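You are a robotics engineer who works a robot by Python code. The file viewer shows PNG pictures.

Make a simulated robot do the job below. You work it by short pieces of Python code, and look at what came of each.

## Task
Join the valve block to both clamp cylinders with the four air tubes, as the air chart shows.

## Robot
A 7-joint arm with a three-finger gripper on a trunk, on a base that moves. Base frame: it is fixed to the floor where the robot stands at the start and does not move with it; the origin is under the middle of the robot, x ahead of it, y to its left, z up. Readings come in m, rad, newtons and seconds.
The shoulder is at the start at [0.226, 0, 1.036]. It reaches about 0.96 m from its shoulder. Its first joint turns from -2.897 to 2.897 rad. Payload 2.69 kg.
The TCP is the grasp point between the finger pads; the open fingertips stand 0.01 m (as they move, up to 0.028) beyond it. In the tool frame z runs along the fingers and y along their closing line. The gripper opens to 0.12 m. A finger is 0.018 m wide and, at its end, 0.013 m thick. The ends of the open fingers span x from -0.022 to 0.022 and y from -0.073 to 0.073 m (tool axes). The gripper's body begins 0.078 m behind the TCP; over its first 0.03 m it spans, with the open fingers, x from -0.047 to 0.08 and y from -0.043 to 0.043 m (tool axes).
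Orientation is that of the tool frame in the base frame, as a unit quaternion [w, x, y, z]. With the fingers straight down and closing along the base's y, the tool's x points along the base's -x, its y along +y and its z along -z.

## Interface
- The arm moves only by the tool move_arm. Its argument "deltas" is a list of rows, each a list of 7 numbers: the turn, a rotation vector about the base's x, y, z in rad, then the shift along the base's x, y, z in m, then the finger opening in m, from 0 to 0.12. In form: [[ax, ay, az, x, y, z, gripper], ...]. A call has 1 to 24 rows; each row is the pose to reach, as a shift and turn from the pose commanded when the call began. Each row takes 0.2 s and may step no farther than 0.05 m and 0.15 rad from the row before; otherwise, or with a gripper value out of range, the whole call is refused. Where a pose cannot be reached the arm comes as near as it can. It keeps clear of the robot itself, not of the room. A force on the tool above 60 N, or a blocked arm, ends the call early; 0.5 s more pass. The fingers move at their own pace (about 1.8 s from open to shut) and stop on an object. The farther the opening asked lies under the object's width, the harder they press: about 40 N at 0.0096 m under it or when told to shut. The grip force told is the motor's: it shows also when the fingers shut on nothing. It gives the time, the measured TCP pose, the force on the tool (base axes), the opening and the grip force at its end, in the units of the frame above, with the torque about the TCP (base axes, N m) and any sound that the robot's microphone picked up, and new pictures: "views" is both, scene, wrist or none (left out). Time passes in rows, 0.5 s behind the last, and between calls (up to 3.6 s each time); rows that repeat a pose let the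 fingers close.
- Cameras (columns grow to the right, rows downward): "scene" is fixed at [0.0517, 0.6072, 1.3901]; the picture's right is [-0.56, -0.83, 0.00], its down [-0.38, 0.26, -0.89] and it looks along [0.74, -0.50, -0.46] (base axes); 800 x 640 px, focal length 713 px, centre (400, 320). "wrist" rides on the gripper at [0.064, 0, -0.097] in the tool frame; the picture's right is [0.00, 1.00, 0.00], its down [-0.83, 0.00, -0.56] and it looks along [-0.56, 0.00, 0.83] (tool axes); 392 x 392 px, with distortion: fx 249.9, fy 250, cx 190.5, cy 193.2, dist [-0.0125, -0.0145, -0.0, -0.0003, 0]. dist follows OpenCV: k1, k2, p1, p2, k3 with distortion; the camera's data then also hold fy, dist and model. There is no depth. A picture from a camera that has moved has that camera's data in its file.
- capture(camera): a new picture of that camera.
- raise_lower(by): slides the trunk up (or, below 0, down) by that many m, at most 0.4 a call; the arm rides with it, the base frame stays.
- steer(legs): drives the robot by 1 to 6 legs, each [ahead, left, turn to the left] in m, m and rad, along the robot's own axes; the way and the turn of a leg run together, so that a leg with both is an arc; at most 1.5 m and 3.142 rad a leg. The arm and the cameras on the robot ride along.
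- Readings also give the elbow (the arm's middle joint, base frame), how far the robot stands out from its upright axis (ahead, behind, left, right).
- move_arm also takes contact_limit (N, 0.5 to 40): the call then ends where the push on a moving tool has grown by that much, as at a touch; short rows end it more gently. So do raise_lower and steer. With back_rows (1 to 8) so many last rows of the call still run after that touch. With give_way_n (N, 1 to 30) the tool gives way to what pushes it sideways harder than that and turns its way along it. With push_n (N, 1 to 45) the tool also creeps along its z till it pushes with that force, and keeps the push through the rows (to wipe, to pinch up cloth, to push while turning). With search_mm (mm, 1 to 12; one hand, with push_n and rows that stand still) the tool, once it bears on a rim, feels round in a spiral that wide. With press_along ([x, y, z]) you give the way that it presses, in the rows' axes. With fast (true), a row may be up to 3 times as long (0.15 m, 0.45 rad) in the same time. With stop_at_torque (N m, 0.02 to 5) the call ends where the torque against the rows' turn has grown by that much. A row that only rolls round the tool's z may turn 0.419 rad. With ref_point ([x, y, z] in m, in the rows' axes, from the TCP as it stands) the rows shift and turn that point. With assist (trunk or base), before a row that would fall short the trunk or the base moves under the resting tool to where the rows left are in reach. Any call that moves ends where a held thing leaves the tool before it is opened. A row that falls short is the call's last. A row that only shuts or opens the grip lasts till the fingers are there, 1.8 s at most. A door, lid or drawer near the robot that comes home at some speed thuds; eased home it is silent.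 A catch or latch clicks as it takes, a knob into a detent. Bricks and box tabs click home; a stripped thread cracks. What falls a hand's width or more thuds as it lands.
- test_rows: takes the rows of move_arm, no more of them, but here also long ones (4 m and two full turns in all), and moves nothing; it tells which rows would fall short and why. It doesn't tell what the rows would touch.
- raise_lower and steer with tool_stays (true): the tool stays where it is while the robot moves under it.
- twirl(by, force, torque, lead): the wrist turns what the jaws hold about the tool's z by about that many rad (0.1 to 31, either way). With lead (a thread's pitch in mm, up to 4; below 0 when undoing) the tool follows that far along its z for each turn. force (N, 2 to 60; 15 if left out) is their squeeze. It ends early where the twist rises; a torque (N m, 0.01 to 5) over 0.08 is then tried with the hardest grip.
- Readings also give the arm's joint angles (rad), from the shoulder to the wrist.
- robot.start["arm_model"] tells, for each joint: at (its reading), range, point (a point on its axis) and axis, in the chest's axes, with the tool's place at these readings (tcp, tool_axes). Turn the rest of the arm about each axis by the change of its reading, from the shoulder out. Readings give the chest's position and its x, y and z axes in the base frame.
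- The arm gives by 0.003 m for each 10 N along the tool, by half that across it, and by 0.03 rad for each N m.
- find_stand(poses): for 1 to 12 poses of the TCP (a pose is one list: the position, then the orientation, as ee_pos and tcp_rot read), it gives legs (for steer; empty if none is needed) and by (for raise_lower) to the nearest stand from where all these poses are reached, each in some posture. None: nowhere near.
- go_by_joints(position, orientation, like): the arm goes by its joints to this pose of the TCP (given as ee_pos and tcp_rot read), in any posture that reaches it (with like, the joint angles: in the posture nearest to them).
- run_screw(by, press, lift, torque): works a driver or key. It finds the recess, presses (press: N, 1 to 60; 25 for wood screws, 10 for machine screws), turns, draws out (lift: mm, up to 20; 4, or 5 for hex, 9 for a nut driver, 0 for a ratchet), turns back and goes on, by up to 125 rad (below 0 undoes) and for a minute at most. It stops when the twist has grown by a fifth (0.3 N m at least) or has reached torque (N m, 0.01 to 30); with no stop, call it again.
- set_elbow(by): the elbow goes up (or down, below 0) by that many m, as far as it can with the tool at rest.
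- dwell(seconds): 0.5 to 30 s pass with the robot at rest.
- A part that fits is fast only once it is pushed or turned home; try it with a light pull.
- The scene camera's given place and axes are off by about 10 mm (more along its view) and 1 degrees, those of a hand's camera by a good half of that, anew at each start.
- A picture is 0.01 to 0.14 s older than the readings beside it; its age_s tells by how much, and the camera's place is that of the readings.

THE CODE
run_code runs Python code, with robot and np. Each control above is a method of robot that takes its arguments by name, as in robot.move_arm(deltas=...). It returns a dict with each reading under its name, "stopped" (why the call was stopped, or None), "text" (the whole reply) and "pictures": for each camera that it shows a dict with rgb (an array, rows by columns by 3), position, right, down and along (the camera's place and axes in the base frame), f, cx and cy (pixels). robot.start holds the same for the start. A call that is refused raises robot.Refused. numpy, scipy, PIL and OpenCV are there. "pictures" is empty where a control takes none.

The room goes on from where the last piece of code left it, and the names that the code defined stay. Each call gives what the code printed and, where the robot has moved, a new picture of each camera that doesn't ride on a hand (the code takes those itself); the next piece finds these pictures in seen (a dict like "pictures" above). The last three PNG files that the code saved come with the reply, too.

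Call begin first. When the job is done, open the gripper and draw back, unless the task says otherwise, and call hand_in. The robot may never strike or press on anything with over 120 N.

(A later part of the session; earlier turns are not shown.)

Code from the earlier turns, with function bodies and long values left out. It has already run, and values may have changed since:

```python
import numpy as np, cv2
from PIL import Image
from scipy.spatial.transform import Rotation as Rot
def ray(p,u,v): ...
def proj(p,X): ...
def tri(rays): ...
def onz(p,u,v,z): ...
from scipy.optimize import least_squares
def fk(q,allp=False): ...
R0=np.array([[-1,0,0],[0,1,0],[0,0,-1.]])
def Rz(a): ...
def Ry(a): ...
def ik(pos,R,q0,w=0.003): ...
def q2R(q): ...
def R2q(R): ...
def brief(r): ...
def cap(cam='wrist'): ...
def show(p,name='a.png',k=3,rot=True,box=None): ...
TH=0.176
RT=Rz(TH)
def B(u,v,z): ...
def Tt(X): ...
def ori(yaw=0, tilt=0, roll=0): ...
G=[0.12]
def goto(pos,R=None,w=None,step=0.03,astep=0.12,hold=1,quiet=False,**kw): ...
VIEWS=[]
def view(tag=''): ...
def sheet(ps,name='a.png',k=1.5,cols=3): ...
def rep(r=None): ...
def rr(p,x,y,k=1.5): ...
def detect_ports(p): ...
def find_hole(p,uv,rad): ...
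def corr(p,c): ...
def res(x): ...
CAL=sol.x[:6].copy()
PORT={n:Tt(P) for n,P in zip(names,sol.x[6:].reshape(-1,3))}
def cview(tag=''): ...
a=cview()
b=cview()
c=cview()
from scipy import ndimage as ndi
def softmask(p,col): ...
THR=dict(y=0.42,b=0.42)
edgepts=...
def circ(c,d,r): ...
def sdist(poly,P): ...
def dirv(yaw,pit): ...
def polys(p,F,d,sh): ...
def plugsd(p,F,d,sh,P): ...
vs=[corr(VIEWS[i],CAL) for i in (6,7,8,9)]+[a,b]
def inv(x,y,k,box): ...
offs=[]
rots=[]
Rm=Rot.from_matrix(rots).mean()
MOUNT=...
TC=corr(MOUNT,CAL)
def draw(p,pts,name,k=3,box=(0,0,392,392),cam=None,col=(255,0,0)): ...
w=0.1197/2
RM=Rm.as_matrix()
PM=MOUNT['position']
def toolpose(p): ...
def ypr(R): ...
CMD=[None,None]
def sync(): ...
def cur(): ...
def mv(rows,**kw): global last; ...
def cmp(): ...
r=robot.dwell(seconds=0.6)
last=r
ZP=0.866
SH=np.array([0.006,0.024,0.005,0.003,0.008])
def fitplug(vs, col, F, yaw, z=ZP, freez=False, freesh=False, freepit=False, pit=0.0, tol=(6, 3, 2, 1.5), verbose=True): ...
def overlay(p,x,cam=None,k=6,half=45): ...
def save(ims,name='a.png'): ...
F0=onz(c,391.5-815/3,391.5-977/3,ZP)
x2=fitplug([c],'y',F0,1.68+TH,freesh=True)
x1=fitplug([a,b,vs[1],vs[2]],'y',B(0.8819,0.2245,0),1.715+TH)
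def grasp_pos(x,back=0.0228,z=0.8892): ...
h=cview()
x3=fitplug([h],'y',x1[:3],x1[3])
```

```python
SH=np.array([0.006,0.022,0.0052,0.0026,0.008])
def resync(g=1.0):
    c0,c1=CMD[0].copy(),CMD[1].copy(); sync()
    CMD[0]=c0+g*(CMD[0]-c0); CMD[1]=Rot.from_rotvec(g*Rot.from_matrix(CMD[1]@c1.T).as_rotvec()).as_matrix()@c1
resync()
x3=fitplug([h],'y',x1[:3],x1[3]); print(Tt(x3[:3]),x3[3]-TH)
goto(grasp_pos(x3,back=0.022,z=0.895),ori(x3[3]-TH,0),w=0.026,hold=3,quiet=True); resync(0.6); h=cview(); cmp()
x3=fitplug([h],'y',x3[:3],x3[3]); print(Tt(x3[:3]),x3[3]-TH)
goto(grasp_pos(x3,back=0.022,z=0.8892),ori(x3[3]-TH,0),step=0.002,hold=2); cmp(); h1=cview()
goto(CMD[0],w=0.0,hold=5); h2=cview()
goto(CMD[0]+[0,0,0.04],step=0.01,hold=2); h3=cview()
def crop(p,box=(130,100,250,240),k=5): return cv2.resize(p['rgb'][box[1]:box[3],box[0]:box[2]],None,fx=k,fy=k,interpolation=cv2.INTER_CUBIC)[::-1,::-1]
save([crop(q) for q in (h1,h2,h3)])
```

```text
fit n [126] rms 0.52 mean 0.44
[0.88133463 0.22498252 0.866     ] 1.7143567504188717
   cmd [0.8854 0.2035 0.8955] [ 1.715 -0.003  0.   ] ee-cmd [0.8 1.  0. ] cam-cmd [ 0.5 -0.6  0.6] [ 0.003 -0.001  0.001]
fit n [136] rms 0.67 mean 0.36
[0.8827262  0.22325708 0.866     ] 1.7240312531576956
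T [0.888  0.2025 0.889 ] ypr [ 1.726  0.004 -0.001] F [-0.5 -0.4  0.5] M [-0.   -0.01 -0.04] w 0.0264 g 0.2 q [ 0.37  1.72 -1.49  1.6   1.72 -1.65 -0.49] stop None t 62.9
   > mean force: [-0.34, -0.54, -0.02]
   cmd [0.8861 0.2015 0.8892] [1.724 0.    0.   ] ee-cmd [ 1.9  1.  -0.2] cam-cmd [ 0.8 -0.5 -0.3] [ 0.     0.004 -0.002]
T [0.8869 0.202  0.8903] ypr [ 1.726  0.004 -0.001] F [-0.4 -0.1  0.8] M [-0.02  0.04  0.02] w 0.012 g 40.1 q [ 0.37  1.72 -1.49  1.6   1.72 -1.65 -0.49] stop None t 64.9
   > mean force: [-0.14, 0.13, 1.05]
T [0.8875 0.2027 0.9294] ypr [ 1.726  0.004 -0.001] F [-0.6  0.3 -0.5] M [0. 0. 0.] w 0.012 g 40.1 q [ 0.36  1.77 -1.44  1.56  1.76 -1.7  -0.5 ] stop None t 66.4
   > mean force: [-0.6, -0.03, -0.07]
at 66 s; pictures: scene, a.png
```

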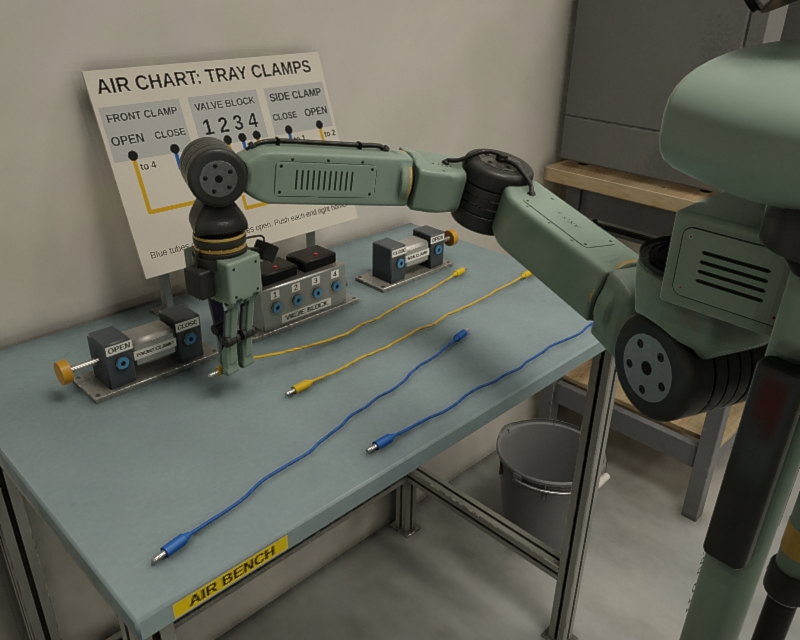

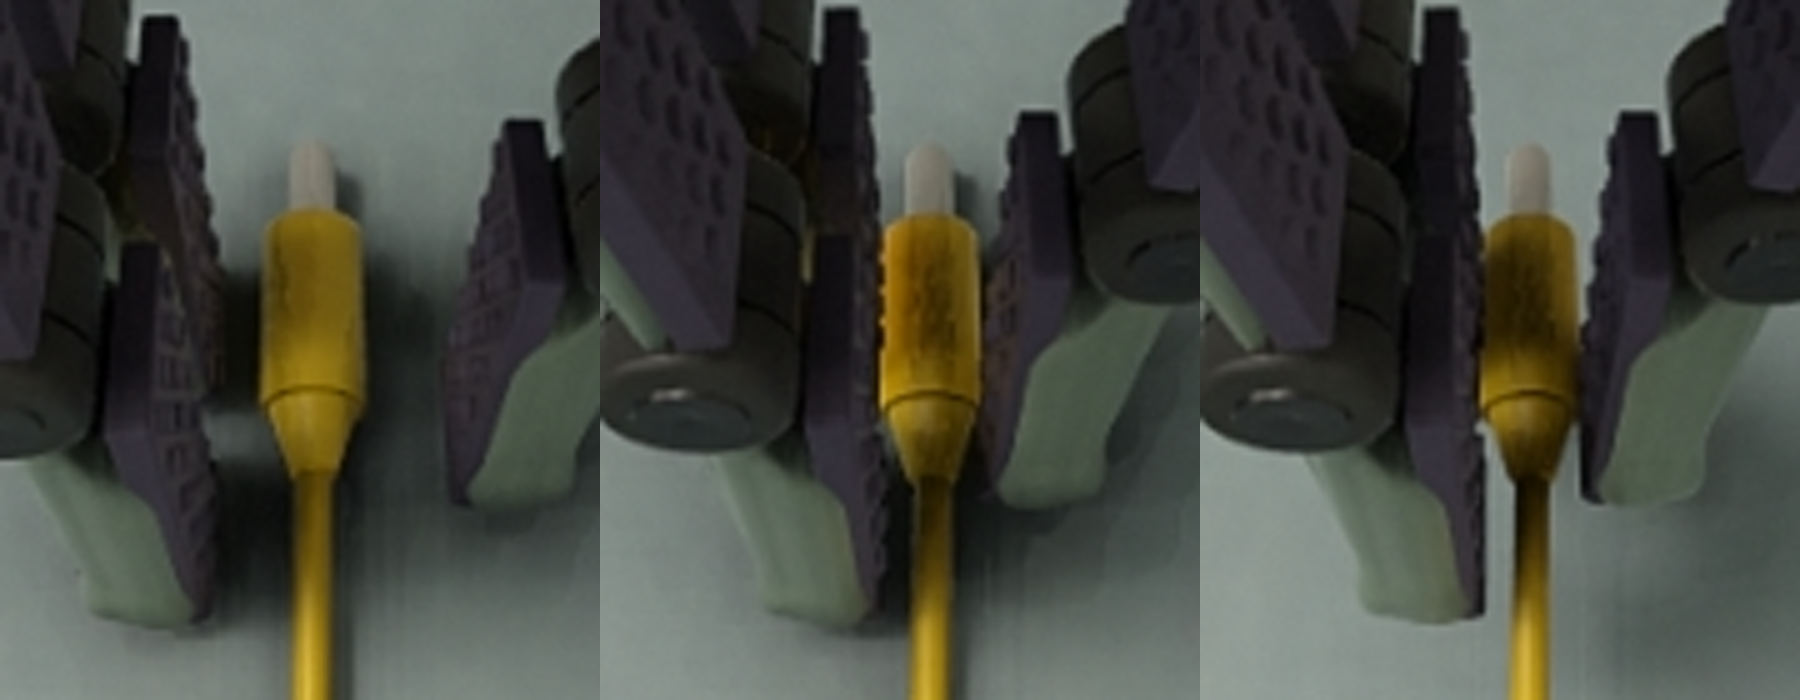

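```python
def incam(p):
    q=dict(TC); q['rgb']=p['rgb']; return q
def inhand(p,col,z=0.0235,x0=-0.022):
    x=fitplug([incam(p)],col,np.array([x0,-0.0008,0]),np.pi,z=z,tol=(4,3,2,1.5))
    print('in hand',(x[:3]*1000).round(1),'yaw',round(x[3]-np.pi,3)); return x
xa=inhand(h1,'y');xb=inhand(h2,'y');xh=inhand(h3,'y')
YP=0.025
NP=B(np.cos(YP),np.sin(YP),0)
def plug_target(port,xh,gap,dv=0,dz=0,yaw=YP):
    R=ori(yaw,0); tip=xh[:3]+0.014*np.array([-1,0,0])
    return B(*PORT[port])-gap*NP+B(0,dv,dz)-R@tip,R
P,R=plug_target('FO',xh,0.015)
goto(B(0.89,0.25,0.95),ori(0.9,0),step=0.015,astep=0.08,hold=0,quiet=True)
goto(P-0.015*NP+[0,0,0.01],R,step=0.015,astep=0.08,hold=0,quiet=True)
goto(P,R,step=0.008,hold=3); cmp(); h=cview()
xh2=inhand(h,'y')
def portcheck(h,port):
    X=B(*PORT[port]); uv=proj(h,X)[0]; dep=(X-h['position'])@h['along']; f=find_hole(h,uv,0.008*250/dep)
    print('pred',uv.round(1),'found',None if f is None else f[0].round(1)); return f
portcheck(h,'FO')
save([crop(h),overlay(incam(h),xh2,half=58)[:696],][0:1]+[cv2.resize(h['rgb'],(700,700))[::-1,::-1]])
```

```text
fit n [131] rms 0.63 mean 0.35
in hand [-23.    0.7  23.5] yaw 0.015
fit n [131] rms 0.48 mean 0.39
in hand [-22.5  -0.9  23.5] yaw -0.006
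fit n [132] rms 0.49 mean -0.44
in hand [-22.6  -0.7  23.5] yaw -0.005
T [0.9358 0.3071 0.9265] ypr [0.024 0.004 0.002] F [ 0.1  0.6 -0.7] M [0.   0.01 0.  ] w 0.012 g 39.9 q [ 0.    1.82 -1.62  1.09  1.82 -1.65  1.07] stop None t 73.1
   > mean force: [0.17, 0.53, -0.17]
   cmd [0.9337 0.3061 0.9269] [0.025 0.    0.   ] ee-cmd [ 2.1  1.  -0.4] cam-cmd [2.8 1.  0.1] [-0.002  0.003  0.001]
fit n [139] rms 0.54 mean -0.03
in hand [-22.5  -1.3  23.5] yaw 0.003
pred [183.6 223.4] found [184.3 224.5]
at 73 s; pictures: scene, a.png
```

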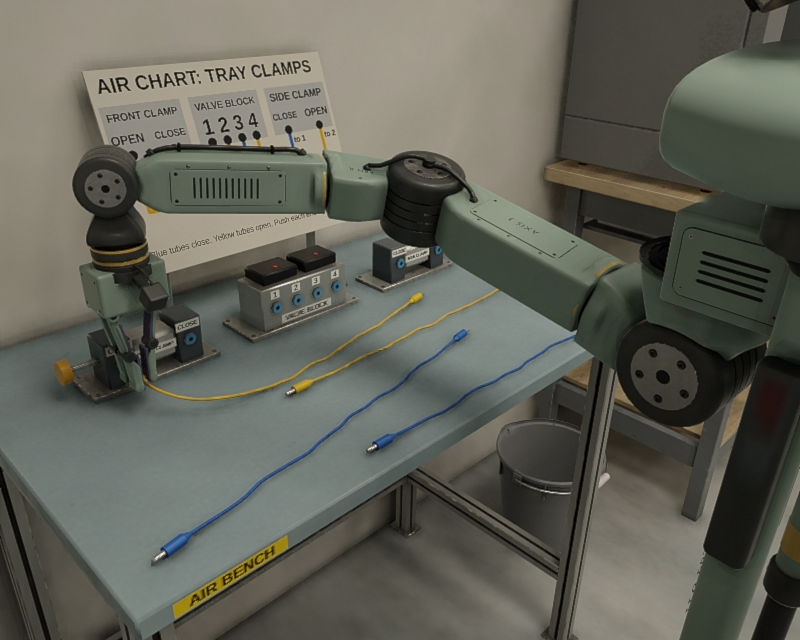

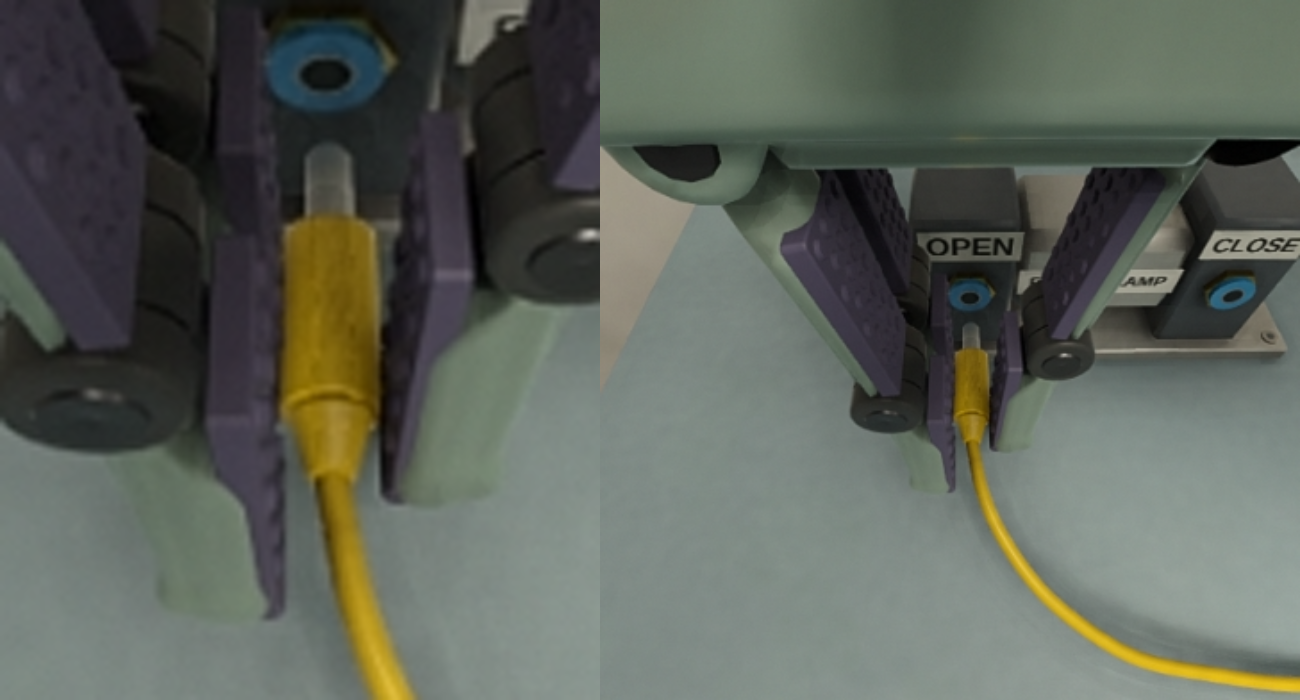

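```python
def align_err(h,port,xh):
    # port relative to plug tip, in tool frame; uses the picture for lateral, picture+pose for the rest
    f=portcheck(h,port)
    pe,Re=np.array(last['ee_pos']),q2R(last['tcp_rot']); pc,Rc=toolpose(h)
    pm=(pe+pc)/2; Rm_=Rot.from_matrix([Re,Rc]).mean().as_matrix()
    X=Rm_.T@(B(*PORT[port])-pm)
    if f is not None:
        o,d=ray(TC,*f[0]); Xr=o+d*((X-o)@d)
    else: Xr=X
    tip=xh[:3]+0.014*dirv(xh[3],0)
    print('port-tip (tool mm): pose',((X-tip)*1000).round(1),'picture',((Xr-tip)*1000).round(1))
    return Xr-tip,Rm_
def rel(d,n=1,w=None,hold=2,**kw):
    w=G[0] if w is None else w
    rows=[np.r_[0,0,0,np.asarray(d)*i/n,w] for i in range(1,n+1)]; rows+=[rows[-1]]*hold
    return mv(rows,**kw)
xh=inhand(h,'y'); xh[1]=-0.001; xh[3]=np.pi
e,Rm_=align_err(h,'FO',xh)
rel(Rm_@(e+[0.005,0,0]),n=3,hold=3); h=cview(); rep()
e,Rm_=align_err(h,'FO',xh)
save([crop(h)])
```

```text
fit n [139] rms 0.54 mean -0.03
in hand [-22.5  -1.3  23.5] yaw 0.003
pred [183.6 223.4] found [184.3 224.5]
port-tip (tool mm): pose [-11.2  -2.2   3.7] picture [-14.2  -0.2   1. ]
T [0.9441 0.3068 0.9269] ypr [0.024 0.004 0.002] F [-0.  -0.8 -0.1] M [ 0.02 -0.01  0.  ] w 0.012 g 39.6 q [-0.01  1.82 -1.62  1.05  1.81 -1.65  1.04] stop None t 74.4
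   > mean force: [0.41, -0.14, -0.01]
pred [183.8 215.3] found [185.  215.2]
port-tip (tool mm): pose [-3.6 -1.8  4. ] picture [-6.6  0.4  1.6]
at 74 s; pictures: scene, a.png
```

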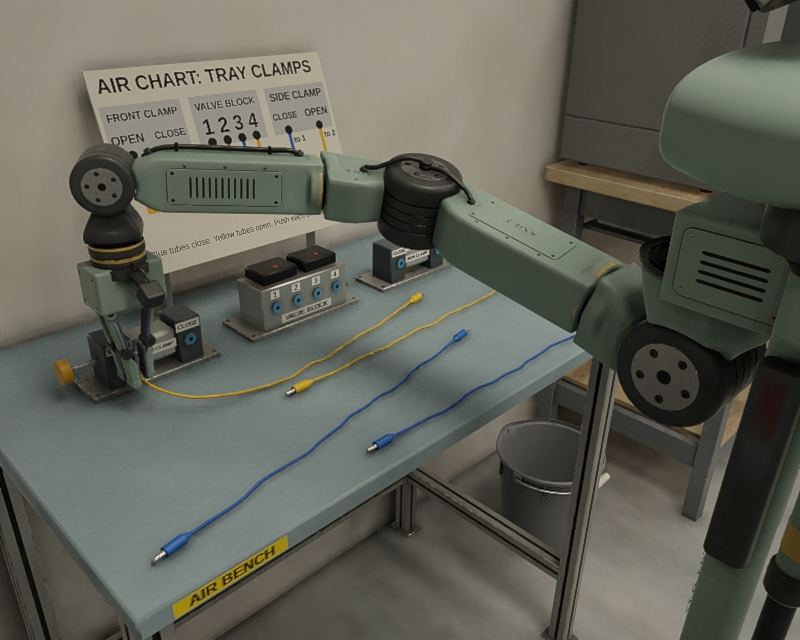

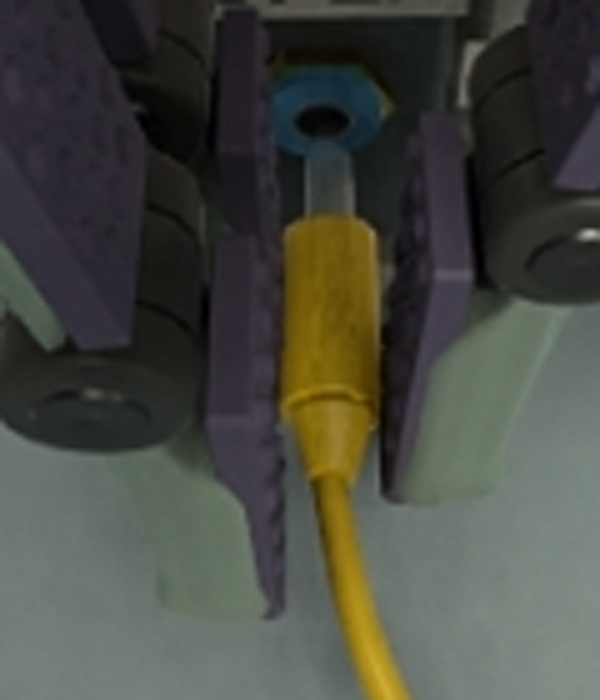

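```python
RMC=np.array([TC['right'],TC['down'],TC['along']]).T
def toolpose_c(p):
    Rc=np.array([p['right'],p['down'],p['along']]).T
    R=Rc@RMC.T; return p['position']-R@TC['position'],R
def meanpose(h):
    pe,Re=np.array(last['ee_pos']),q2R(last['tcp_rot']); pc,Rc=toolpose_c(h)
    return (pe+pc)/2,Rot.from_matrix([Re,Rc]).mean().as_matrix()
def align_err(h,port,xh):
    f=portcheck(h,port)
    pm,Rm_=meanpose(h)
    X=Rm_.T@(B(*PORT[port])-pm)
    if f is not None:
        o,d=ray(TC,*f[0]); Xr=o+d*((X-o)@d)
    else: Xr=X
    tip=xh[:3]+0.014*dirv(xh[3],0)
    print('port-tip (tool mm): pose',((X-tip)*1000).round(1),'picture',((Xr-tip)*1000).round(1))
    return Xr-tip,Rm_
e,Rm_=align_err(h,'FO',xh)
rel(Rm_@(e*[0,1,1]+[e[0]+0.003,0,0]),n=2,hold=3); h=cview(); rep()
e,Rm_=align_err(h,'FO',xh)
save([crop(h)])
```

```text
pred [183.8 215.3] found [185.  215.2]
port-tip (tool mm): pose [-5.2 -0.4  0.1] picture [-5.3  0.4 -0. ]
T [0.9452 0.308  0.9257] ypr [0.024 0.004 0.002] F [-0.1 -0.8  0.3] M [ 0.02  0.03 -0.03] w 0.012 g 39.5 q [-0.02  1.82 -1.62  1.03  1.81 -1.66  1.03] stop None t 75.5
   > mean force: [0.28, -0.11, 0.2]
pred [183.6 212.8] found None
port-tip (tool mm): pose [-3.  -0.9 -1.2] picture [-3.  -0.9 -1.2]
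at 76 s; pictures: scene, a.png
```

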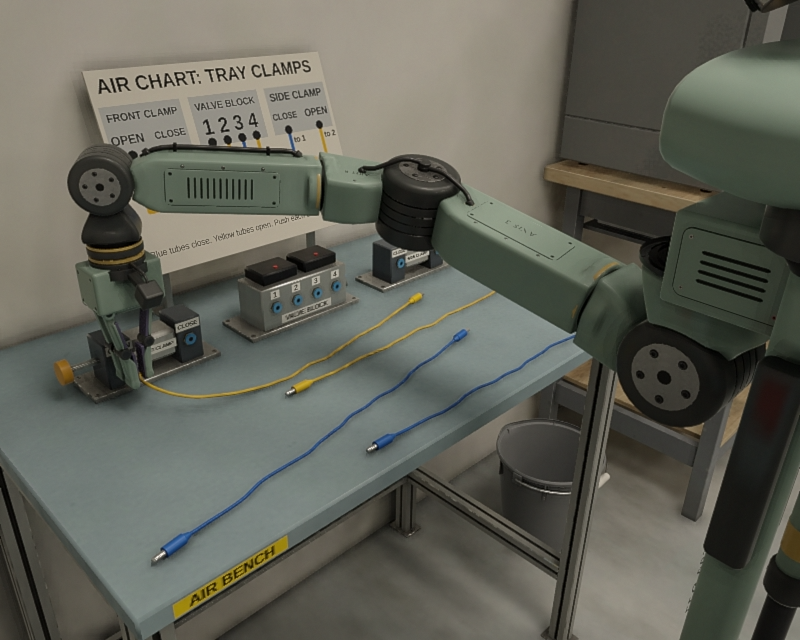

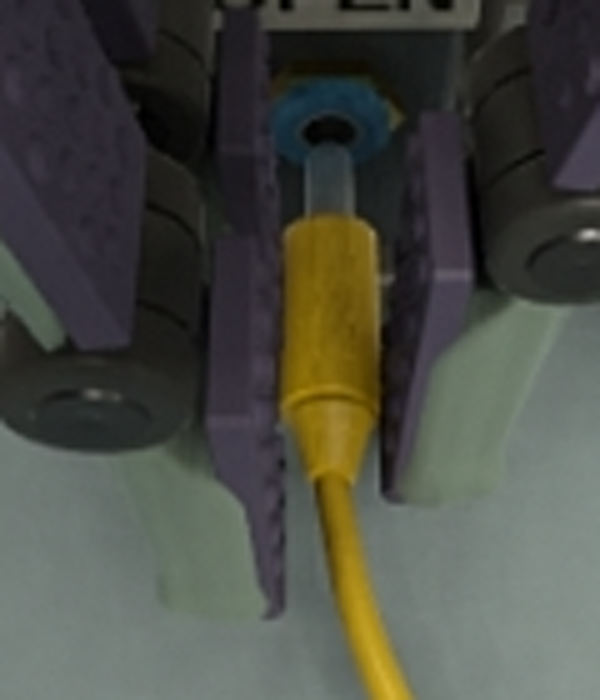

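```python
def meanF(r=None):
    r=r or last
    for k in r:
        if 'mean' in k: return Tt(r[k])
    return Tt(r['contact_force'])
def depth(port,xh,pos=None,R=None):
    pos=np.array(last['ee_pos']) if pos is None else pos; R=q2R(last['tcp_rot']) if R is None else R
    tip=pos+R@(xh[:3]+0.014*dirv(xh[3],0)); d=tip-B(*PORT[port])
    return (Rz(YP).T@Tt(d))*1000
def feed(port,xh,step,n,fmax,ims=None):
    for i in range(n):
        r=rel(step*NP,n=1,hold=3); F=meanF()
        extra=[l for l in r['text'].split('\n') if 'sound' in l.lower() or 'click' in l.lower() or 'heard' in l.lower()]
        print(i,'tip',depth(port,xh).round(1),'F',F.round(1),'M',Tt(r['torque']).round(2),'ypr',ypr(q2R(r['tcp_rot'])).round(3),r['width'],r['stopped'],extra)
        if r['stopped'] or np.linalg.norm(F)>fmax: break
rel([0,0,0.0004],hold=1)
feed('FO',xh,0.0015,12,10)
h=cview(); save([crop(h)]); print(last.keys())
```

```text
0 tip [-1.9  1.3 -1.9] F [-2.5 -0.2 -1. ] M [-0.01  0.06  0.02] ypr [0.024 0.008 0.001] 0.012 None []
1 tip [-1.8  1.5 -1.9] F [-6.2 -2.   0. ] M [-0.06  0.12 -0.05] ypr [ 0.022  0.01  -0.001] 0.012 None []
2 tip [-1.8  1.7 -1.9] F [-8.9 -1.2 -0.3] M [0.01 0.26 0.  ] ypr [0.026 0.016 0.002] 0.012 None []
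3 tip [-0.6  1.2 -1.5] F [-13.8  -3.2  -0.4] M [-0.02  0.38 -0.09] ypr [ 0.022  0.02  -0.002] 0.012 None []
dict_keys(['stopped', 'text', 'clock', 'ee_pos', 'tcp_rot', 'contact_force', 'mean force', 'torque', 'width', 'finger_force', 'joint angles', 'elbow', "joints allow a turn about the tool's z of", 'trunk travel left (down, up)', 'robot x, y, heading', 'stands out', 'chest position', 'chest axes', 'pictures'])
at 80 s; pictures: scene, a.png
```

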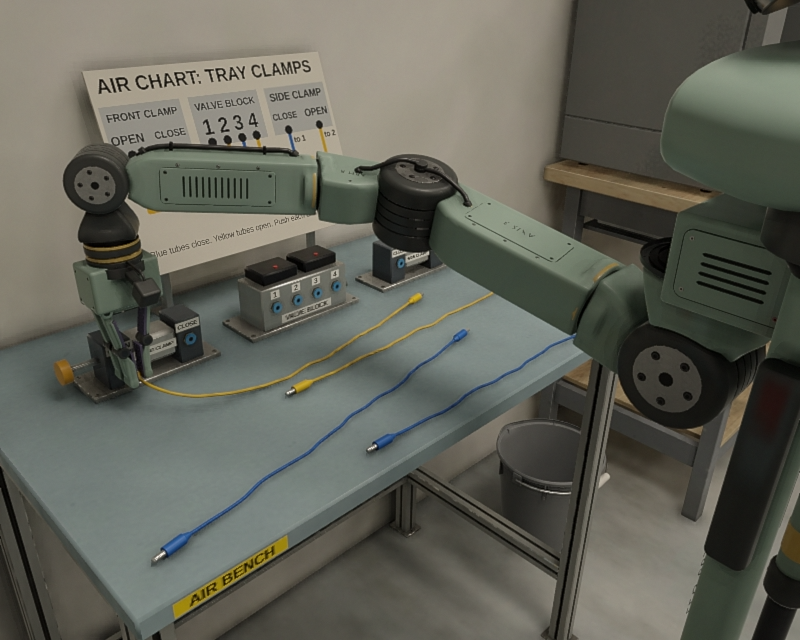

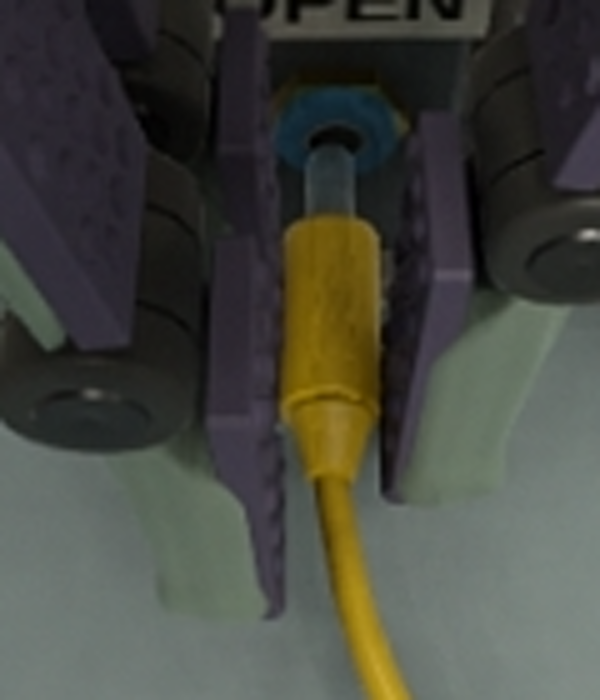

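```python
rel(-0.0065*NP,n=2,hold=2); print(depth('FO',xh).round(1),meanF().round(1))
rel(B(0,-0.001,0.002),n=1,hold=3); h=cview(); print(depth('FO',xh).round(1),depth('FO',xh,*toolpose_c(h)).round(1),meanF().round(1))
tip=xh[:3]+0.014*dirv(xh[3],0)
i1=draw(h,[tip]+list(circ(tip,np.array([-1.,0,0]),0.003)[::4]),None,k=10,box=(155,180,215,240),cam=TC)
feed('FO',xh,0.001,8,7)
h=cview()
i2=draw(h,[tip]+list(circ(tip,np.array([-1.,0,0]),0.003)[::4]),None,k=10,box=(155,180,215,240),cam=TC)
save([i1,i2])
```

```text
[-2.1  0.8  0.2] [-0.1 -0.2 -0.6]
[-3.2  1.1  1.9] [-3.3 -0.   0.8] [-0.3  0.3 -0.2]
0 tip [-3.1 -0.8  2. ] F [ 0.1 -0.5  0.3] M [0.05 0.   0.03] ypr [0.024 0.004 0.002] 0.012 None []
1 tip [-0.8 -1.1  2.6] F [-0.1  0.3 -0.5] M [ 0.02 -0.01 -0.01] ypr [0.024 0.004 0.002] 0.012 None []
2 tip [ 0.  -0.4  1.1] F [-1.5  1.2  0.6] M [ 0.03 -0.01  0.03] ypr [0.026 0.004 0.004] 0.012 None []
3 tip [ 0.  -0.4  1.1] F [-1.3  1.7  0.4] M [ 0.06 -0.    0.08] ypr [0.026 0.004 0.004] 0.012 None []
4 tip [0.7 1.  1.4] F [-2.3  1.9  1.9] M [0.12 0.01 0.1 ] ypr [0.026 0.004 0.004] 0.012 None []
5 tip [2.6 1.4 2.8] F [-3.8  1.8  1.6] M [0.06 0.01 0.07] ypr [0.026 0.004 0.002] 0.012 None []
6 tip [2.2 0.4 3.6] F [-4.1  1.8  2. ] M [0.02 0.03 0.08] ypr [0.026 0.006 0.001] 0.012 None []
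7 tip [4.6 1.  2.2] F [-4.   1.4  1.3] M [ 0.02 -0.    0.06] ypr [0.026 0.006 0.003] 0.012 None []
at 89 s; pictures: scene, a.png
```

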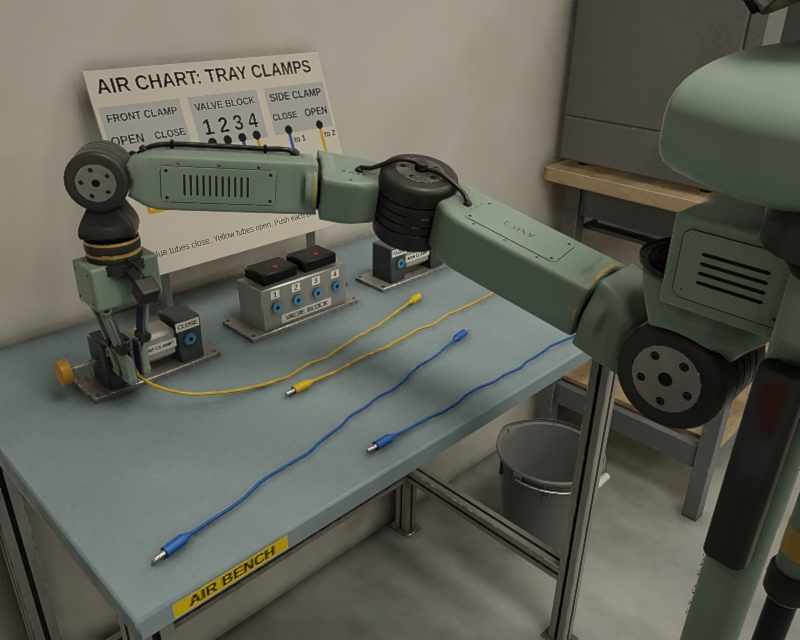

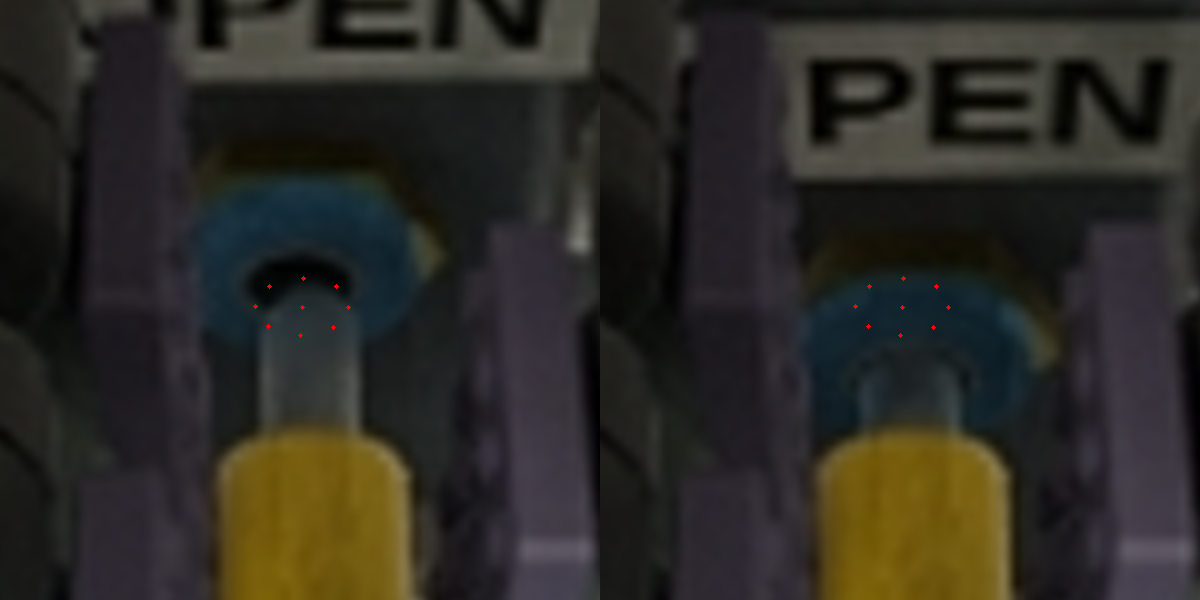

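```python
for n in PORT: PORT[n]=PORT[n]+np.array([-0.0015,0,0.002])
xh[1]=-0.0014
def feed(port,xh,step,n,fmax,k=0.00015,pics=None):
    F=meanF()
    for i in range(n):
        lat=np.clip(k*np.array([0,F[1]-YP*F[0],F[2]]),-0.0006,0.0006)
        r=rel(step*NP+B(*lat),n=1,hold=3); F=meanF()
        extra=[l for l in r['text'].split('\n') if 'sound' in l.lower() or 'click' in l.lower() or 'heard' in l.lower()]
        print(i,'tip',depth(port,xh).round(1),'F',F.round(1),'M',Tt(r['torque']).round(2),'ypr',ypr(q2R(r['tcp_rot'])).round(3),r['width'],r['stopped'],extra)
        if pics is not None: pics.append(cap())
        if r['stopped'] or np.linalg.norm(F)>fmax: break
pics=[]
feed('FO',xh,0.0015,16,24,pics=pics)
BX=(155,140,215,230)
def strip(ps,name='a.png',k=5,cols=6):
    ims=[crop(q,BX,k) for q in ps]
    while len(ims)%cols: ims.append(np.zeros_like(ims[0]))
    Image.fromarray(np.vstack([np.hstack(ims[i:i+cols]) for i in range(0,len(ims),cols)])).save(name)
strip(pics)
```

```text
0 tip [6.8 0.4 0.1] F [-3.8  1.7  0.4] M [0.08 0.05 0.07] ypr [0.026 0.006 0.001] 0.012 None []
1 tip [ 8.4  0.1 -0.6] F [-5.9  0.  -0.1] M [0.02 0.1  0.03] ypr [0.024 0.01  0.001] 0.012 None []
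2 tip [7.8 1.8 0.1] F [-7.9  0.5 -0.4] M [0.01 0.24 0.01] ypr [0.026 0.014 0.001] 0.012 None []
3 tip [8.4 1.8 0.2] F [-10.3  -0.7   1.6] M [-0.04  0.2  -0.02] ypr [0.022 0.012 0.003] 0.012 None []
4 tip [ 9.9 -0.4  0.4] F [-12.5  -0.5   1.2] M [0.03 0.27 0.03] ypr [ 0.026  0.016 -0.   ] 0.012 None []
5 tip [12.5  0.6 -0.1] F [-10.1  -0.8   1.5] M [-0.02  0.17 -0.02] ypr [ 0.024  0.012 -0.001] 0.012 None []
6 tip [13.3  0.7  1.2] F [-10.1  -0.1  -0.2] M [-0.    0.21  0.03] ypr [ 0.026  0.016 -0.   ] 0.012 None ['heard: snap']
7 tip [13.7  0.8  1.3] F [-11.2  -1.7  -0.2] M [-0.02  0.28  0.01] ypr [ 0.026  0.016 -0.002] 0.012 None []
8 tip [13.9  0.2 -0.7] F [-16.6  -2.6  -0. ] M [-0.05  0.4   0.01] ypr [ 0.026  0.022 -0.002] 0.012 None []
9 tip [13.9  0.2 -0.6] F [-21.4  -2.2  -0.4] M [-0.04  0.44 -0.01] ypr [ 0.028  0.026 -0.003] 0.012 None []
10 tip [13.9  0.3 -0.8] F [-26.1  -2.4  -0.6] M [-0.06  0.58  0.01] ypr [ 0.03   0.03  -0.003] 0.012 None []
at 99 s; pictures: scene, a.png
```

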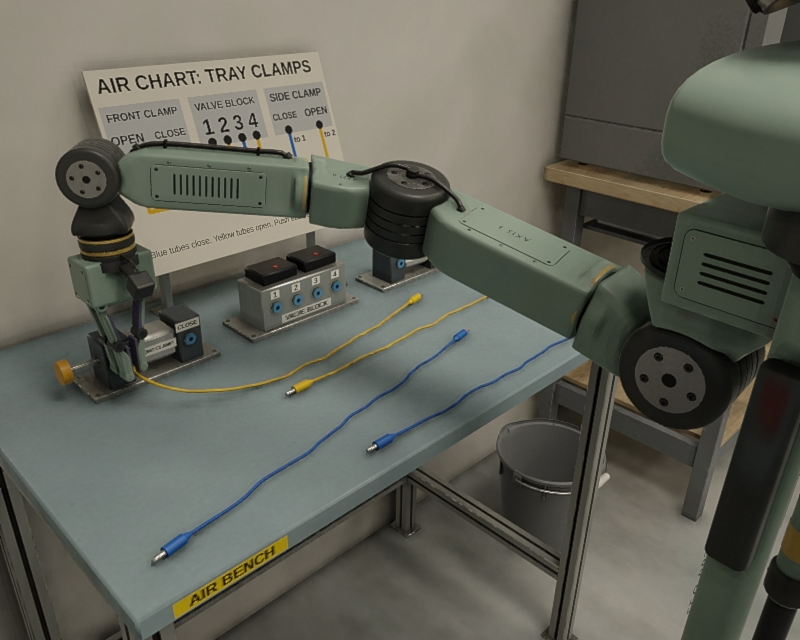

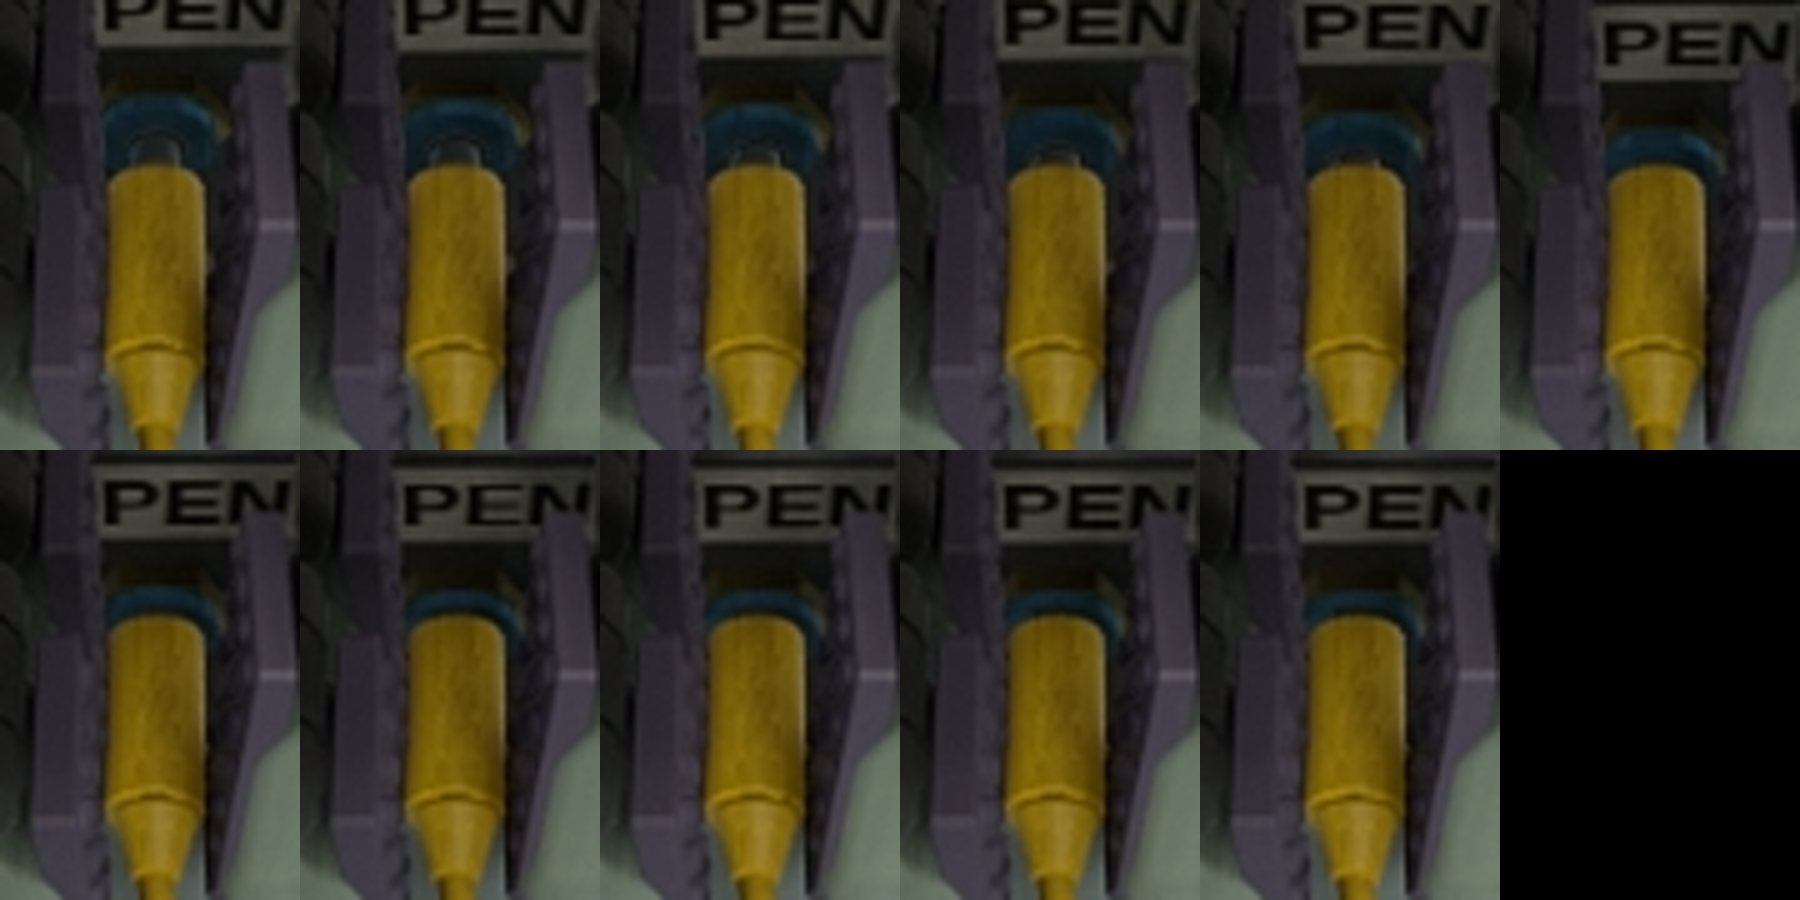

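```python
def pulltest(port,xh):
    F=meanF(); rel(NP*F[0]/3300,n=3,hold=3); print('eased',depth(port,xh).round(1),meanF().round(1))
    for i in range(6):
        rel(-NP*0.001,n=1,hold=3); F=meanF(); print('pull',depth(port,xh).round(1),F.round(1),[l for l in last['text'].split('\n') if 'heard' in l])
        if F[0]>4.5: break
    pic=cap()
    rel(NP*(F[0]/3300+0.0005),n=1,hold=3); print('back',depth(port,xh).round(1),meanF().round(1))
    return F[0]>4.5,pic
def release(w=0.021,up=0.05):
    rel([0,0,0],w=w,hold=4); rep()
    rel(-0.003*NP,hold=0)
    r=rel([0,0,up],n=5,hold=1,contact_limit=6); rep()
ok,pic=pulltest('FO',xh); print(ok)
if ok:
    release()
    goto(B(0.88,0.15,1.0),ori(0,0),w=0.08,hold=2); h=cview()
    save([crop(pic,BX,8)[:720],cv2.resize(h['rgb'],(720,720))[::-1,::-1]])
```

```text
eased [13.9  0.3 -0.6] [-6.5  2.7  0.1]
pull [13.9  0.2 -0.7] [-4.2  2.9  0.3] []
pull [14.8  1.5 -1.8] [ 1.2  3.3 -0.1] []
pull [14.8  1.5 -1.8] [1.9 3.4 0.4] []
pull [14.7  1.6 -1.7] [5.6 4.1 0. ] []
back [14.7  1.6 -1.8] [1.2 4.  0.5]
True
T [0.9613 0.3066 0.9326] ypr [0.028 0.002 0.004] F [-0.3  0.8  0.1] M [ 0.01  0.01 -0.05] w 0.021 g 0.0 q [-0.05  1.82 -1.63  0.94  1.81 -1.67  0.97] stop None t 106.8
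   > mean force: [-0.06, 0.2, 0.04]
T [0.9569 0.305  0.9781] ypr [0.028 0.002 0.004] F [-0.3 -0.2 -0.2] M [-0.01  0.    0.02] w 0.021 g 0.0 q [-0.08  1.87 -1.58  0.88  1.81 -1.75  0.95] stop None t 110.5
T [0.8819 0.1498 1.002 ] ypr [ 0.004  0.002 -0.002] F [ 0.   0.2 -0.5] M [0.02 0.02 0.04] w 0.0803 g 0.1 q [ 0.49  1.95 -1.42  1.56  1.95 -1.71  1.13] stop None t 112.4
   > mean force: [-0.25, -0.68, -0.06]
at 112 s; pictures: scene, a.png
```

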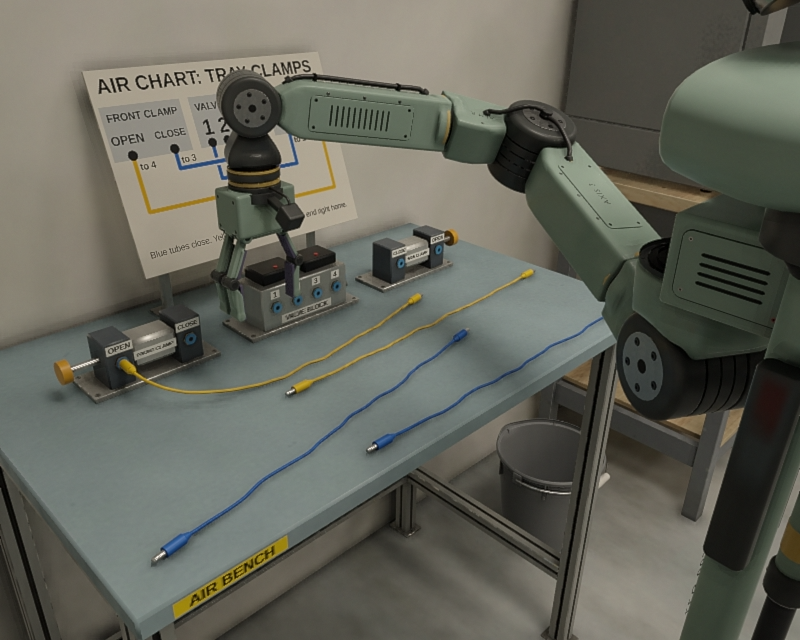

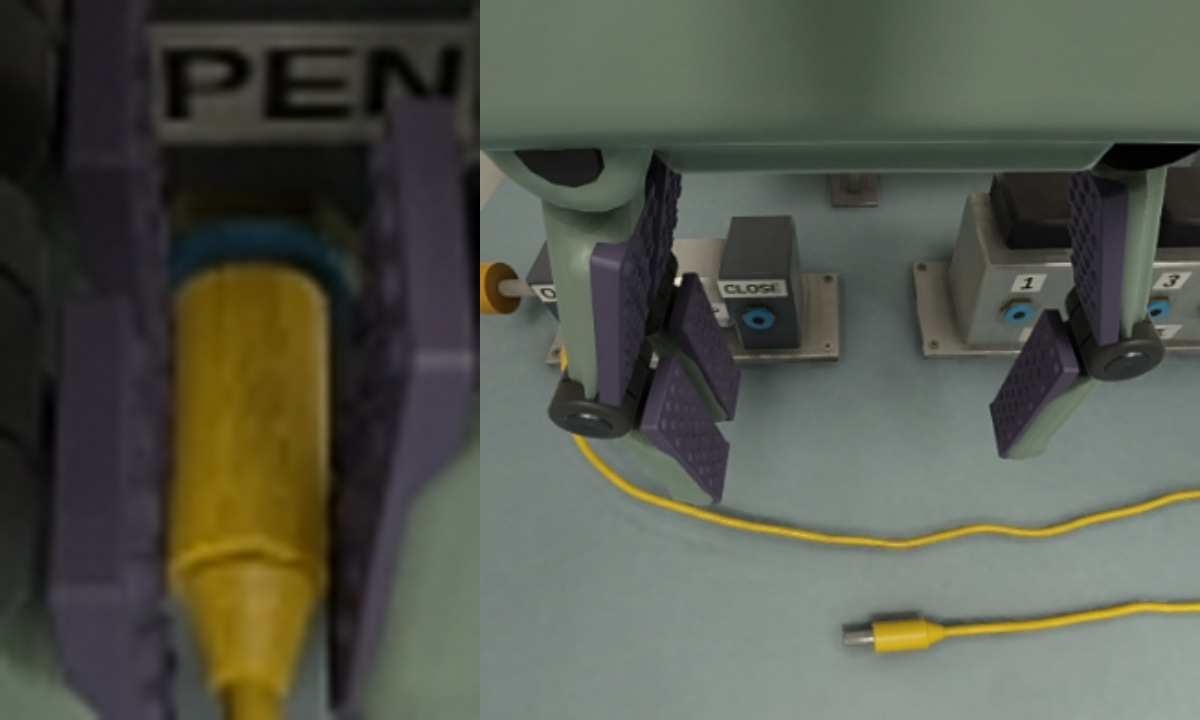

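```python
def coarse(h,col,F,yaw,z=ZP,rad=0.015,ar=0.4):
    m=softmask(h,col)>THR[col]; m=m.astype(np.float32)
    # sample points inside sleeve / outside
    ins=np.array([(-s_,t_) for s_ in np.linspace(0.002,0.02,6) for t_ in (-0.004,0,0.004)]+[(-0.026,0),(-0.032,0)])
    out=np.array([(-s_,t_) for s_ in np.linspace(0.002,0.028,6) for t_ in (-0.009,0.009)]+[(0.007,t_) for t_ in(-0.004,0,0.004)]*2+[(-0.034,0.006),(-0.034,-0.006)])
    best=(-1e9,)
    for a_ in yaw+np.arange(-ar,ar+1e-6,0.08):
        Rr=Rz(a_)[:2,:2]
        g=np.arange(-rad,rad+1e-6,0.0015); GX=np.array([(i,j) for i in g for j in g])+F[:2]
        sc=0
        for S,sg in((ins,1),(out,-1)):
            P=(GX[:,None]+(S@Rr.T)[None]).reshape(-1,2); uv=proj(h,np.c_[P,np.full(len(P),z)])
            sc=sc+sg*ndi.map_coordinates(m,[uv[:,1],uv[:,0]],order=1).reshape(len(GX),-1).mean(1)
        i=np.argmax(sc)
        if sc[i]>best[0]: best=(sc[i],np.r_[GX[i],z],a_)
    print('coarse score',round(float(best[0]),2),Tt(best[1]).round(4),round(best[2]-TH,3))
    return best[1],best[2],best[0]
def hover(col,u,v,yaw,zs=0.96,w=0.034):
    F=B(u,v,ZP); x=np.r_[F,yaw+TH,0,SH]
    goto(grasp_pos(x,z=zs),ori(yaw,0),w=w,hold=0,quiet=True)
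    goto(grasp_pos(x,z=0.92),ori(yaw,0),w=w,hold=3,quiet=True); resync(0.7); h=cview()
    F,a_,sc=coarse(h,col,F,yaw+TH)
    x=fitplug([h],col,F,a_,tol=(3,2,1.5)); print('plug',Tt(x[:3]).round(4),round(x[3]-TH,3))
    return x,h
def pick(col,x,back=0.0227,w=0.026):
    goto(grasp_pos(x,back,z=0.90),ori(x[3]-TH,0),w=w,step=0.01,hold=3,quiet=True); resync(0.7); h=cview()
    x=fitplug([h],col,x[:3],x[3],tol=(3,2,1.5)); print('plug',Tt(x[:3]).round(4),round(x[3]-TH,3))
    r=goto(grasp_pos(x,back,z=0.8894),ori(x[3]-TH,0),step=0.003,hold=3); h1=cview()
    zg=[meanpose(h1)[0][2]]
    if np.linalg.norm(meanF())>4: print('touching!')
    rel([0,0,0],w=0.0,hold=5); rep(); h2=cview(); zg.append(meanpose(h2)[0][2]); zg.append(CMD[0][2])
    zh=np.mean(zg)-ZP; print('zg',np.round(zg,4))
    rel([0,0,0.04],n=4,hold=2); rep(); h3=cview()
    xh=inhand(h3,col,z=zh)
    return xh,[h1,h2,h3]
x,h=hover('y',0.8345,0.1442,1.643)
xh,ps=pick('y',x)
save([crop(q,k=4) for q in [h]+ps])
```

```text
coarse score 1.0 [0.8345 0.1442 0.866 ] 1.563
fit n [115] rms 0.46 mean 0.16
plug [0.8342 0.1429 0.866 ] 1.639
fit n [138] rms 0.62 mean 0.39
plug [0.8348 0.1447 0.866 ] 1.632
T [0.8369 0.1233 0.8896] ypr [1.636 0.    0.   ] F [-0.6 -0.8 -0.4] M [ 0.01  0.06 -0.02] w 0.0256 g 0.1 q [ 0.63  1.72 -1.44  1.89  1.75 -1.65 -0.36] stop None t 119.4
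   > mean force: [-0.05, -0.04, -0.25]
T [0.8369 0.1233 0.8896] ypr [1.626 0.    0.   ] F [ 0.7 -0.9  0. ] M [0. 0. 0.] w 0.0123 g 40.1 q [ 0.63  1.72 -1.44  1.89  1.75 -1.65 -0.35] stop None t 121.4
   > mean force: [-0.14, 0.02, 0.01]
zg [0.8896 0.89   0.8894]
T [0.8372 0.1219 0.9295] ypr [1.626 0.    0.   ] F [-0.4  0.1 -0.1] M [-0.01 -0.05 -0.02] w 0.0 g 21.9 q [ 0.63  1.77 -1.38  1.86  1.82 -1.7  -0.36] stop None t 122.7
   > mean force: [0.15, 0.17, 0.32]
Traceback (most recent call last):
  File "code23", line 35, in pick
    xh=inhand(h3,col,z=zh)
  File "code16", line 5, in inhand
    x=fitplug([incam(p)],col,np.array([x0,-0.0008,0]),np.pi,z=z,tol=(4,3,2,1.5))
  File "code14", line 20, in fitplug
    so=least_squares(f,x[free],loss='soft_l1',f_scale=0.4,x_scale=np.array([1e-3]*3+[0.05]*2+[1e-3]*5)[free]); x[free]=so.x
  File "code14", line 19, in f
    return np.concatenate([plugsd(p,xx[:3],dirv(xx[3],xx[4]),xx[5:],P) for p,P in zip(vs,sel) if len(P)])
           ~~~~~~~~~~~~~~^^^^^^^^^^^^^^^^^^^^^^^^^^^^^^^^^^^^^^^^^^^^^^^^^^^^^^^^^^^^^^^^^^^^^^^^^^^^^^^^
ValueError: need at least one array to concatenate
at 123 s; pictures: scene
```

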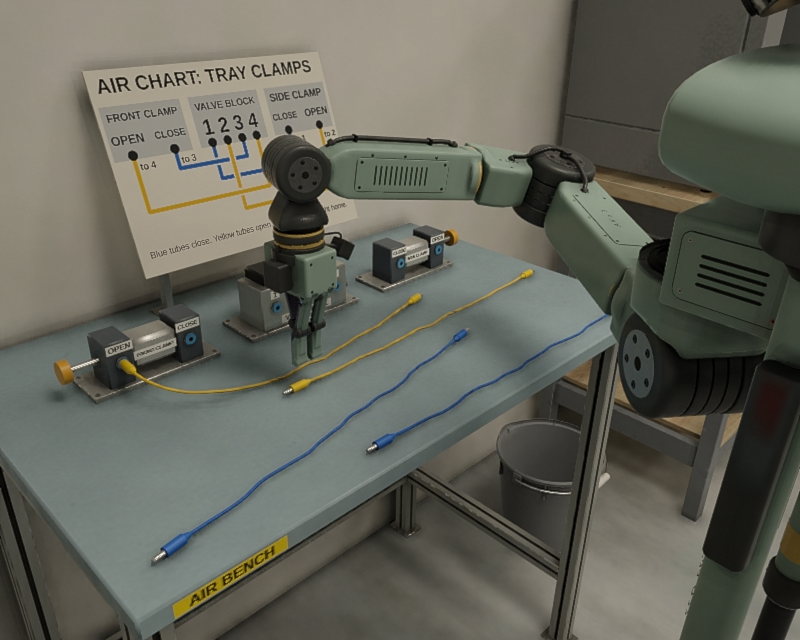

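```python
ps=[corr(p,CAL) for p in VIEWS[-4:]]
save([crop(q,k=4) for q in ps])
for q in ps[:3]:
    pc,Rc=toolpose_c(q); print(Tt(pc).round(4),ypr(Rc).round(3))
xa=inhand(ps[1],'y');xb=inhand(ps[2],'y')
print(last['text'])
```

```text
[0.8354 0.123  0.9003] [ 1.642  0.    -0.   ]
[0.8349 0.1229 0.8896] [ 1.635 -0.     0.001]
[0.8349 0.1228 0.8904] [ 1.628 -0.002  0.   ]
fit n [143] rms 0.66 mean 0.24
in hand [-19.9   1.   23.5] yaw -0.025
fit n [176] rms 0.53 mean 0.21
in hand [-20.4  -0.9  23.5] yaw 0.0
clock: 122.7
ee_pos: [0.8029, 0.2666, 0.9295]
tcp_rot: [0.0, 0.784, -0.621, 0.0]
contact_force: [-0.4, 0.0, -0.1]
mean force: [0.15, 0.17, 0.32]
torque: [0.0, -0.05, -0.02]
width: 0.0
finger_force: 21.9
joint angles: [0.628, 1.766, -1.381, 1.855, 1.815, -1.695, -0.365]
elbow: [0.7238, -0.0812, 1.1125]
joints allow a turn about the tool's z of: [3.491, -2.618]
trunk travel left (down, up): [-0.614, -0.001]
robot x, y, heading: [0.1673, 0.0009, 0.177]
stands out: [0.718, 0.306, 0.306, 0.306]
chest position: [0.2916, 0.0222, 1.0354]
chest axes: [[0.9843, 0.1764, 0.0], [-0.1764, 0.9843, 0.0], [0.0, 0.0, 1.0]]
at 123 s; pictures: a.png
```

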